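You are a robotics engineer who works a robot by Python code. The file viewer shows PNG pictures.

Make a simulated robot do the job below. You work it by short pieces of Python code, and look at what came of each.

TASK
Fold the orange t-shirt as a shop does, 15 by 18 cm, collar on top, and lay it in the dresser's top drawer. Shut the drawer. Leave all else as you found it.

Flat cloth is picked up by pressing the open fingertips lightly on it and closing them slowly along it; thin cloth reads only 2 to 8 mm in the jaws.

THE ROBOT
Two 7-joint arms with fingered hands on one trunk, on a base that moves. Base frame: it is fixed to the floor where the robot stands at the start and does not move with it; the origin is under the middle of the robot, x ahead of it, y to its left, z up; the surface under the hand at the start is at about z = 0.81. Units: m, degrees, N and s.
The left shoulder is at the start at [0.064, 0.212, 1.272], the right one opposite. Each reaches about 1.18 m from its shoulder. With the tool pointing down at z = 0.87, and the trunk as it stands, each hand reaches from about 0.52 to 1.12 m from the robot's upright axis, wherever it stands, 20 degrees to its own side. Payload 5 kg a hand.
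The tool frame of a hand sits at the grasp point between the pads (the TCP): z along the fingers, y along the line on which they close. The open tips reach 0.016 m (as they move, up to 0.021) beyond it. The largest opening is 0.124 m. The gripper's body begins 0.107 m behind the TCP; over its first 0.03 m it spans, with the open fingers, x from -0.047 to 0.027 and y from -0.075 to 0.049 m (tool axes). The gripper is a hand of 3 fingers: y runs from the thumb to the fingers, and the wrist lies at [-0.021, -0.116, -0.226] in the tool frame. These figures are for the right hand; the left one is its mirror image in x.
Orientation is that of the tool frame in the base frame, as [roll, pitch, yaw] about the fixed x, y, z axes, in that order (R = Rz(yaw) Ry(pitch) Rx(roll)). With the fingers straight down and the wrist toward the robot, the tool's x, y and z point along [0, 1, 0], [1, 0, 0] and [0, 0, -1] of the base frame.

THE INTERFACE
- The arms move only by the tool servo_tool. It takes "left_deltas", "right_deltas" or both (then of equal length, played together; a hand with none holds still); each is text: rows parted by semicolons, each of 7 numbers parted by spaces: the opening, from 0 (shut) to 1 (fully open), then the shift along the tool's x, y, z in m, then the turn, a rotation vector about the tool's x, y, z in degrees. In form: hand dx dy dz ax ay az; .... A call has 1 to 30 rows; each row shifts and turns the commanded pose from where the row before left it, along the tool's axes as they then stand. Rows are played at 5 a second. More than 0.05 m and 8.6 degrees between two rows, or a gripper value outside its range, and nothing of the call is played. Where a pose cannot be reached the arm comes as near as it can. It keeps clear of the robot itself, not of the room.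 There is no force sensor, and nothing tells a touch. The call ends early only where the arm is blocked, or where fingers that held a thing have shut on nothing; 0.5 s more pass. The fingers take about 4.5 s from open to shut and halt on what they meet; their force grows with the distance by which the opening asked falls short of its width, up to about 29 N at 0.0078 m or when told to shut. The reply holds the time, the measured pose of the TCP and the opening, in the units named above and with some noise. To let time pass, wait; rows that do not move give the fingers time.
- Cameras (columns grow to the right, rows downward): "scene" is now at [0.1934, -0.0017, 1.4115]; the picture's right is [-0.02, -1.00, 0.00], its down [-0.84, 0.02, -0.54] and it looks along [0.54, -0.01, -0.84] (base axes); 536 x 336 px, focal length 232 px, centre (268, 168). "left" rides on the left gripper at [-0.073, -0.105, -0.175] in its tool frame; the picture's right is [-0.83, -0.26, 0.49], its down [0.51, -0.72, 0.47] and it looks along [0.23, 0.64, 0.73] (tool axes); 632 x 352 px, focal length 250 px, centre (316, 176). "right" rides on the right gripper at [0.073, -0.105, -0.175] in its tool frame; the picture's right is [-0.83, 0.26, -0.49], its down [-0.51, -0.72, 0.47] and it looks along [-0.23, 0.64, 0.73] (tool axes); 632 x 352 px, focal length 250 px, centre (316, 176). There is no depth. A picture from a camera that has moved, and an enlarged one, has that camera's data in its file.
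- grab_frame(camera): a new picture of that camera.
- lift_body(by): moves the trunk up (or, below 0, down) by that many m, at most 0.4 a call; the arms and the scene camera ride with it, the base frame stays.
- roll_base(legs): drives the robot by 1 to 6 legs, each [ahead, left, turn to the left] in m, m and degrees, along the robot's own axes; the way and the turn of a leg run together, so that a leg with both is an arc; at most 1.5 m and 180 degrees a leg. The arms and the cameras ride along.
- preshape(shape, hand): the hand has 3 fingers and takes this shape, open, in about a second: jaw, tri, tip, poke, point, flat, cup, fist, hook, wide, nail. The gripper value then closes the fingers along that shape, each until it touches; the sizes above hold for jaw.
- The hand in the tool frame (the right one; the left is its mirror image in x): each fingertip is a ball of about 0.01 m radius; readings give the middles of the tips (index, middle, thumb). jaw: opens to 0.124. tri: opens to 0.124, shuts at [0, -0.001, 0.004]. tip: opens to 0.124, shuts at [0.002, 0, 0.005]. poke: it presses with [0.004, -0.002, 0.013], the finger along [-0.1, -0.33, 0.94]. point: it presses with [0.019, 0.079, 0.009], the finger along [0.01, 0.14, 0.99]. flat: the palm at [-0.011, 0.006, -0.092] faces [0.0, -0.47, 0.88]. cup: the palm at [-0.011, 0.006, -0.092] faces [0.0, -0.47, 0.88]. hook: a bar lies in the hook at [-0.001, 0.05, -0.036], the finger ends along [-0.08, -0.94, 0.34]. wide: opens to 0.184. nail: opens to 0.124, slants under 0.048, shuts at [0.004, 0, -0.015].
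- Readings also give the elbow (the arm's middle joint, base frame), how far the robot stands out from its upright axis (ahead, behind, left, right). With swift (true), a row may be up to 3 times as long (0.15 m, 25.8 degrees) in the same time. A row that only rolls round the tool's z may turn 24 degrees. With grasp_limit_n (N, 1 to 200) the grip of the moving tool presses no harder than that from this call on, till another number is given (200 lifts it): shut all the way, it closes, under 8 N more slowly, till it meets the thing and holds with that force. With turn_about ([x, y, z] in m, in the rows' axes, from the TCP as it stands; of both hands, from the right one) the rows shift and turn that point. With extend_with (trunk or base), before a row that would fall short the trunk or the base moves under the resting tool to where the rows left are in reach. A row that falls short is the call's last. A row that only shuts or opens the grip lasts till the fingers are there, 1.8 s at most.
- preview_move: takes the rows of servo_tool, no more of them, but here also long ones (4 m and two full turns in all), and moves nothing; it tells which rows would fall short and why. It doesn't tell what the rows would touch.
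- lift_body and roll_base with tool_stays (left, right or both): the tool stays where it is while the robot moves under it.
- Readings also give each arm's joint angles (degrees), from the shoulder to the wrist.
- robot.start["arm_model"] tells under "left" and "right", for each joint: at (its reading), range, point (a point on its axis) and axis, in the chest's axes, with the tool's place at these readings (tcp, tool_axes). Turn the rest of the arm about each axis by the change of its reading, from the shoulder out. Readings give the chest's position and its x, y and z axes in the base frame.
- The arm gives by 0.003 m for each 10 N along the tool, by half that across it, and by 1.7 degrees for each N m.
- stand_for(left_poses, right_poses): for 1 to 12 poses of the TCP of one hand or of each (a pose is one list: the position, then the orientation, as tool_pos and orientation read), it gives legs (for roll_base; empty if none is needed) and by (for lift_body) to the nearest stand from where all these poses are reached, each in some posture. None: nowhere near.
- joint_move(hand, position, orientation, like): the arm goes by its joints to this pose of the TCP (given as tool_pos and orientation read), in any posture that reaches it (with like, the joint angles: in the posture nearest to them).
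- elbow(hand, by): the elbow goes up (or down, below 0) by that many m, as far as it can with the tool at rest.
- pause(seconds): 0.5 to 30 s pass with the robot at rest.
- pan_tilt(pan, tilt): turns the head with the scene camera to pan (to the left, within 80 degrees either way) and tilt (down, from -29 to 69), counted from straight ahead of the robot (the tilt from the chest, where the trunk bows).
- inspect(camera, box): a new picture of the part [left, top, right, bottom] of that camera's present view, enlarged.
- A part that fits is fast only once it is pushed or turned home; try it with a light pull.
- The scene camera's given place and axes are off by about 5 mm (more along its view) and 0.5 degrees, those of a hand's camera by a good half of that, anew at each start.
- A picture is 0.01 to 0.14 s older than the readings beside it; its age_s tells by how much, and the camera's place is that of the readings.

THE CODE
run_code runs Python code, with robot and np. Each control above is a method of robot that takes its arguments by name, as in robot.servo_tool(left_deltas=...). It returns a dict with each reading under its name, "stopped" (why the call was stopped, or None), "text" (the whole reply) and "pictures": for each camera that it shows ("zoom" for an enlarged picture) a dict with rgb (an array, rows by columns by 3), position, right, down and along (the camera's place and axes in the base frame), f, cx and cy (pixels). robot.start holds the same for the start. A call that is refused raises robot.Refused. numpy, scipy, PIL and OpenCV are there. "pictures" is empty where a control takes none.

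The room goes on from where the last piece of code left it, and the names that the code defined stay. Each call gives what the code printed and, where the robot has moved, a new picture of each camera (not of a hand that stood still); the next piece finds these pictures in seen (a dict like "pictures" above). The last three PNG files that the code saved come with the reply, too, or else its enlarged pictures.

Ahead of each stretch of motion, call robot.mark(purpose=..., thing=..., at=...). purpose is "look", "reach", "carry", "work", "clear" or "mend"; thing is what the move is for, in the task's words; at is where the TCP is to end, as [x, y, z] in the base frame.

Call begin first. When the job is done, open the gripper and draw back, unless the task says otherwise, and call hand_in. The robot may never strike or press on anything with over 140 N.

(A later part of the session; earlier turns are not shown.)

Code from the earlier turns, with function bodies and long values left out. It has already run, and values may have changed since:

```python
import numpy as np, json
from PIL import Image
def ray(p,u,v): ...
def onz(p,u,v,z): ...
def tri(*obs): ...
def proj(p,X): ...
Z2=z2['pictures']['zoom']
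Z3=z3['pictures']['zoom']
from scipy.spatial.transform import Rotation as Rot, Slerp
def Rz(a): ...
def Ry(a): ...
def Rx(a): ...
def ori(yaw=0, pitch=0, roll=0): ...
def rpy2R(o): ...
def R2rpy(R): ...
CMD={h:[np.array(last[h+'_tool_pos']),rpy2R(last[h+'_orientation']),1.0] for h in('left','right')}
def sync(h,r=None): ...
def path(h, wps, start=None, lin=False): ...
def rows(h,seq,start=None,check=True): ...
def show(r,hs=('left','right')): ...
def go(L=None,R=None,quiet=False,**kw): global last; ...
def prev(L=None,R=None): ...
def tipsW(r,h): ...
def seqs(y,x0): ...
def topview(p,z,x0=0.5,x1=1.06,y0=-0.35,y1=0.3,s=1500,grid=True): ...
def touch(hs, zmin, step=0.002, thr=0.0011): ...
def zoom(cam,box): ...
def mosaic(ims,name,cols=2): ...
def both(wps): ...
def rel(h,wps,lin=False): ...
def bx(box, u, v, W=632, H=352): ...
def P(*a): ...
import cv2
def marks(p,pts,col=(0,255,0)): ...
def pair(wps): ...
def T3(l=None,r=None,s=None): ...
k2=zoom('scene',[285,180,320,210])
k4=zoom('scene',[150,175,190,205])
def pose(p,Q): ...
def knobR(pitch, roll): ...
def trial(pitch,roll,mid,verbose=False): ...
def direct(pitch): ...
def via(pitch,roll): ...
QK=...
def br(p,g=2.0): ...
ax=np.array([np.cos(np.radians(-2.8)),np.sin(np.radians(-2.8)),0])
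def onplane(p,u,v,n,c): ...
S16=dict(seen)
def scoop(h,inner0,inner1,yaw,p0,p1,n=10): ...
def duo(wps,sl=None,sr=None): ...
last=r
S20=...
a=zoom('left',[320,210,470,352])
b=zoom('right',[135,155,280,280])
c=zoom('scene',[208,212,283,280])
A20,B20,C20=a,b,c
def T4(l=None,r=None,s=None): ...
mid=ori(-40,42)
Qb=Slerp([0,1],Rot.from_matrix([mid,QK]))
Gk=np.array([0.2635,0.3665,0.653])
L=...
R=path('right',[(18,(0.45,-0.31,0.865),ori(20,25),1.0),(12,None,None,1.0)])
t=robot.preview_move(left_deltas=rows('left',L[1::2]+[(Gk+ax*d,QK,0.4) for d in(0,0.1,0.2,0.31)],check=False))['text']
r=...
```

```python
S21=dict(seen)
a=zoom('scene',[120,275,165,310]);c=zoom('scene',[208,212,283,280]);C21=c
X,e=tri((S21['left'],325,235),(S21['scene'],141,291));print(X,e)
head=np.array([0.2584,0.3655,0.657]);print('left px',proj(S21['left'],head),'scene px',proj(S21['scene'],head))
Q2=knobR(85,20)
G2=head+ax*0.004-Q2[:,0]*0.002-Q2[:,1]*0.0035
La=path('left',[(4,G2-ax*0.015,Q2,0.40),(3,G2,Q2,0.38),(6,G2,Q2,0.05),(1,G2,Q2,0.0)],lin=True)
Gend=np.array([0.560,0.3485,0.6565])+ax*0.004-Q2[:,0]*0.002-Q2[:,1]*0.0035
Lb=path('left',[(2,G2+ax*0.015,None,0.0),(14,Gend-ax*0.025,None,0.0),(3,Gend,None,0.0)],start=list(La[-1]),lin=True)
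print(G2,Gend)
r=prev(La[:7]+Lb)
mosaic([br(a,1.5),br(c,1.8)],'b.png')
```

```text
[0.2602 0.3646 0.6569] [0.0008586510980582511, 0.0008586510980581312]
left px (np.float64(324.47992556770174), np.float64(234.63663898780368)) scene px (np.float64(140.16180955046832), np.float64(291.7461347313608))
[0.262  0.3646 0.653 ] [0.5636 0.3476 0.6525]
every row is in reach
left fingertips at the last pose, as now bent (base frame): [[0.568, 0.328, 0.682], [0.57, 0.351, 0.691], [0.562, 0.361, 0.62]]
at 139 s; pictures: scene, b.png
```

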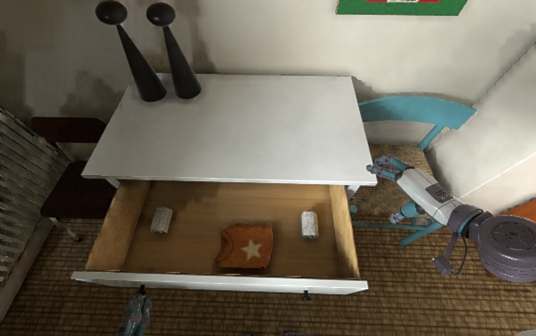

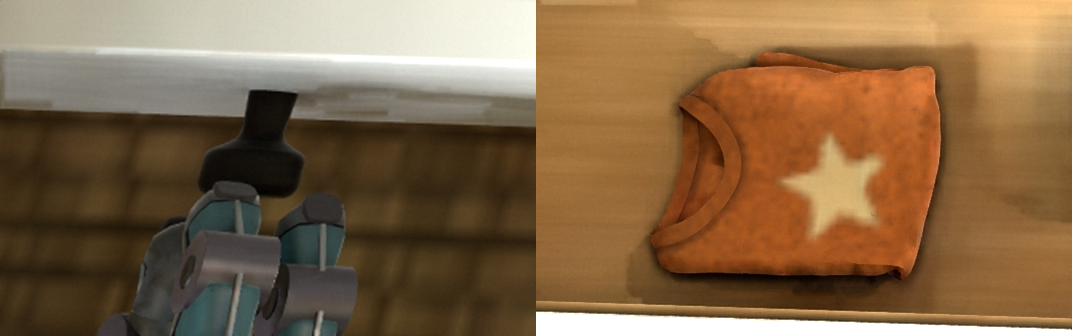

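```python
r=go(La)
if not r['stopped'] and r['left_width']>0.01:
    Gend=np.array([0.5636,0.3463,0.6525])
    robot.mark(purpose='work',thing="dresser's top drawer",at=[float(v) for v in Gend])
    Lb=path('left',[(2,G2+ax*0.015,None,0.0),(15,Gend-ax*0.022,None,0.0),(3,Gend,None,0.0)],lin=True)
    r=go(Lb)
```

```text
t 143.4 stopped None
left pos [0.2615, 0.3644, 0.6519] err mm [-0.5 -0.2 -1.1] rot err [-0.1  0.1  0.2] w 0.0199
   tips [[-0.0086, 0.014, 0.003], [0.0164, 0.0134, 0.0024], [-0.0008, -0.0173, 0.0035]] q [-14.0, -1.0, 29.8, 83.1, 156.3, -86.2, -163.2] elbow [-0.208, 0.221, 0.877]
t 147.8 stopped None
left pos [0.5529, 0.346, 0.6528] err mm [-10.7  -0.3   0.3] rot err [-0.3 -0.4 -0.3] w 0.0198
   tips [[-0.0085, 0.0133, 0.0027], [0.0163, 0.0133, 0.0012], [-0.0014, -0.0181, 0.0019]] q [12.9, -1.1, 29.1, 74.3, 142.6, -72.5, -158.5] elbow [-0.0001, 0.22, 0.796]
at 148 s; pictures: scene, left
```

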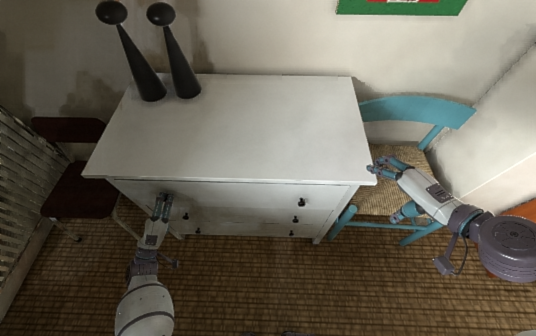

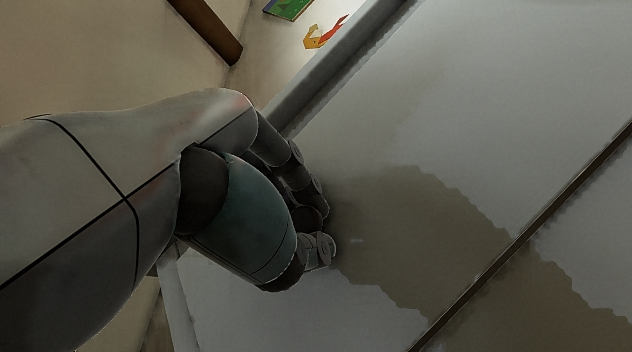

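```python
px=last['left_tool_pos'][0]
for st in(0.008,0.004,0.003,0.003,0.003):
    r=go(path('left',[(1,CMD['left'][0]+ax*st,None,0.0)]),quiet=True)
    x=r['left_tool_pos'][0];e=(np.array(r['left_tool_pos'])-CMD['left'][0])@ax
    print(r['left_tool_pos'],round(e*1000,1),r['left_width'])
    if r['stopped'] or (x-px<0.4*st and e<-0.0125): break
    px=x
a=zoom('scene',[285,180,320,210]);b=zoom('scene',[70,150,370,260])
print('knob now',a['f'],a['cx'],a['cy'],'before',k2['f'],k2['cx'],k2['cy'])
mosaic([k2,a,Z2,b],'b.png')
```

```text
[0.5616, 0.3456, 0.6525] -10.0 0.0198
[0.5646, 0.3455, 0.6529] -11.0 0.0198
[0.5646, 0.3456, 0.6529] -14.0 0.0199
knob now 2592.2 -118.4 -134.4 before 2592.2 -118.4 -134.4
at 149 s; pictures: scene, left, b.png
```

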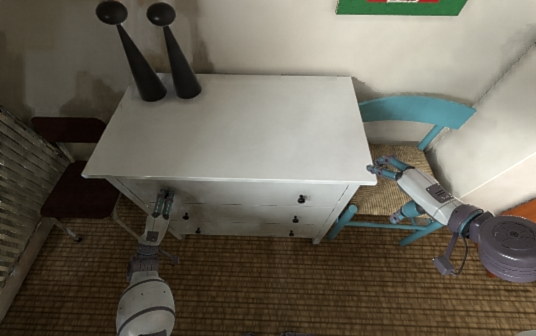

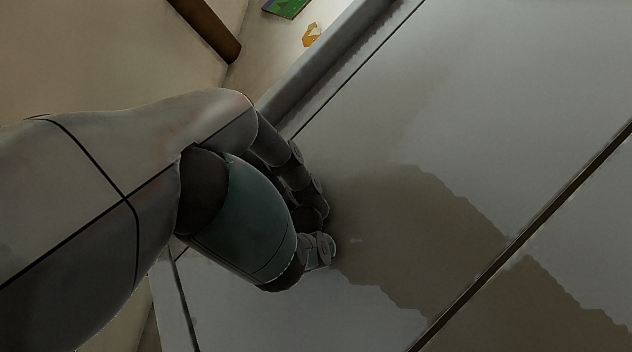

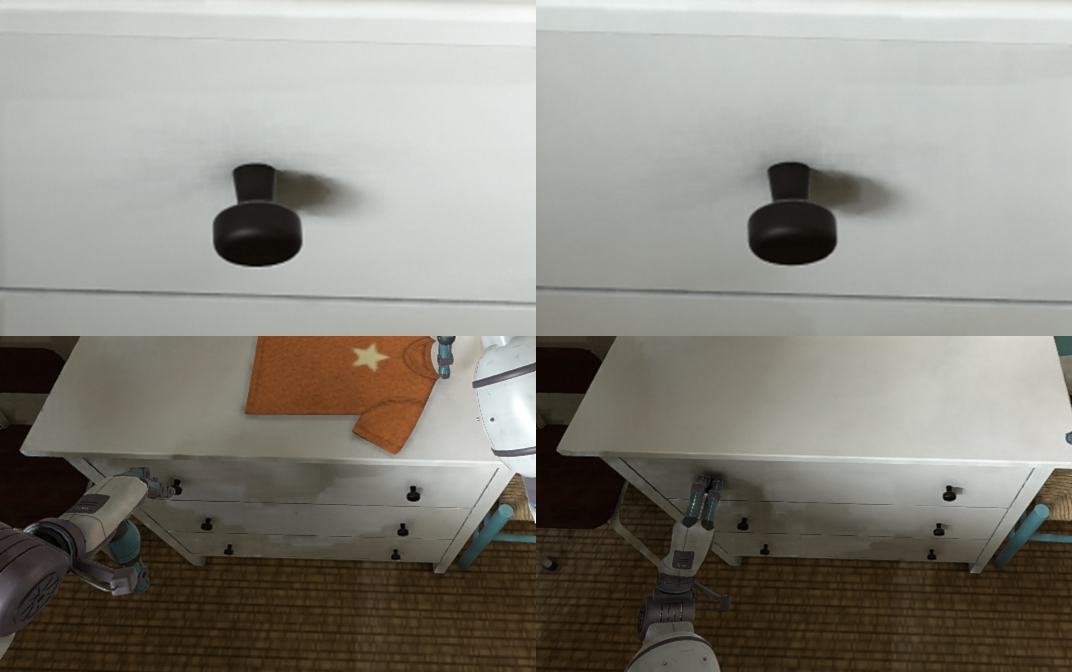

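```python
p=np.array(last['left_tool_pos'])+ax*0.001
robot.mark(purpose='clear',thing="dresser's top drawer",at=[0.40,0.36,0.68])
L=path('left',[(2,p,None,0.0),(7,p,None,0.38),(3,p-ax*0.045,None,0.5),(10,(0.40,0.36,0.68),knobR(75,15),1.0),(2,None,None,1.0)],lin=True)
r=robot.preview_move(left_deltas=rows('left',L));print(r['text'][:200])
if 'fall short' not in r['text']:
    r=go(L)
    a=zoom('scene',[285,180,320,210]);b=zoom('scene',[70,0,270,130]);c=zoom('scene',[150,175,190,205])
    mosaic([k2,a,k4,c,Z3,b],'b.png')
```

```text
every row is in reach
left fingertips at the last pose, as now bent (base frame): [[0.402, 0.346, 0.691], [0.404, 0.37, 0.697], [0.396, 0.362, 0.664]]
t 155.5 stopped None
left pos [0.3981, 0.3589, 0.6812] err mm [-1.9 -1.1  1.2] rot err [ 0.  -0.   0.2] w 0.123
   tips [[-0.0086, 0.0698, 0.0042], [0.0157, 0.072, 0.0055], [-0.0007, -0.0724, 0.0023]] q [-9.3, -0.9, 26.9, 95.0, 149.5, -61.6, -151.6] elbow [-0.174, 0.22, 0.8552]
at 156 s; pictures: scene, left, b.png
```

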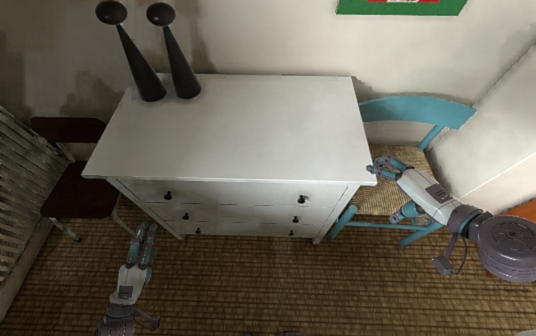

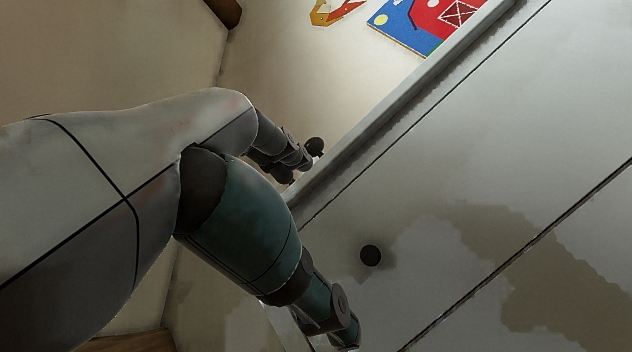

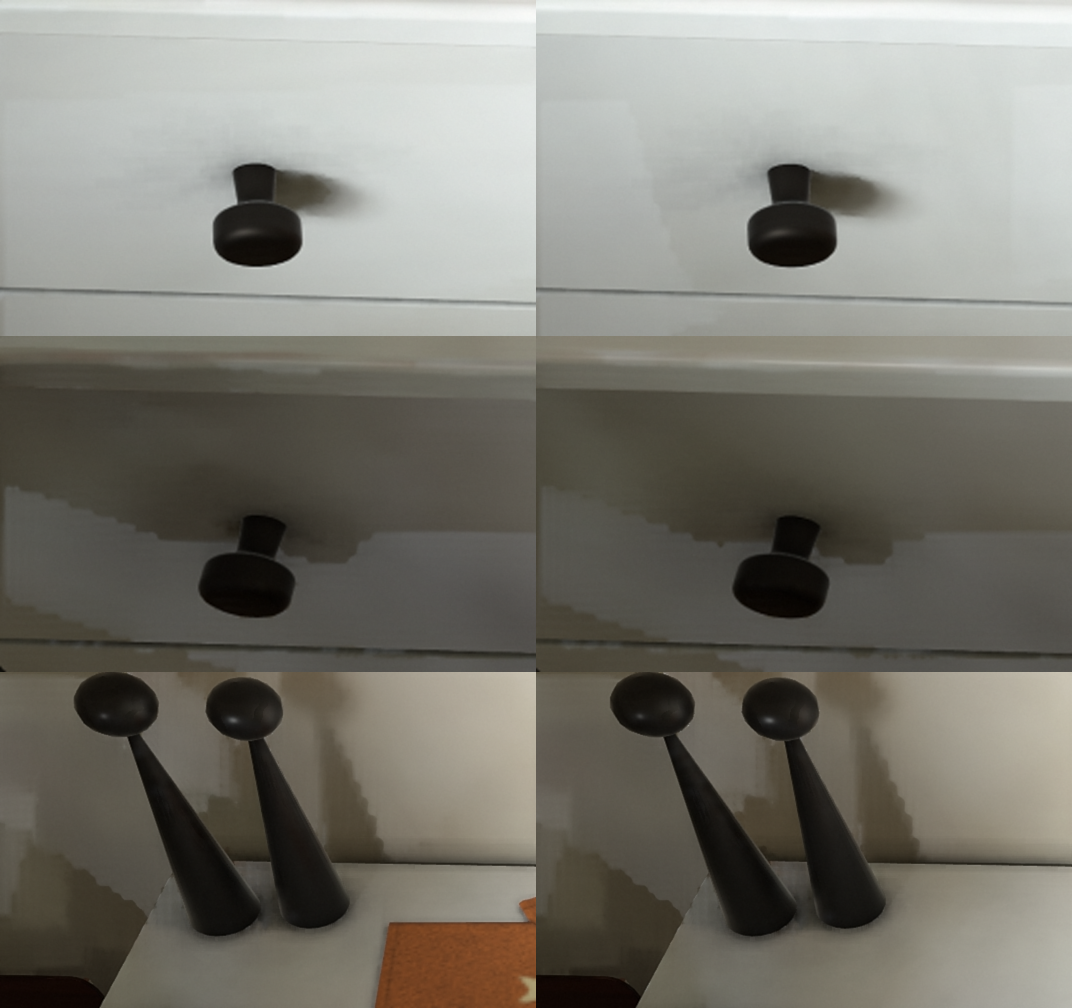

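Request:
hand_in()

```text
Handed in.
```

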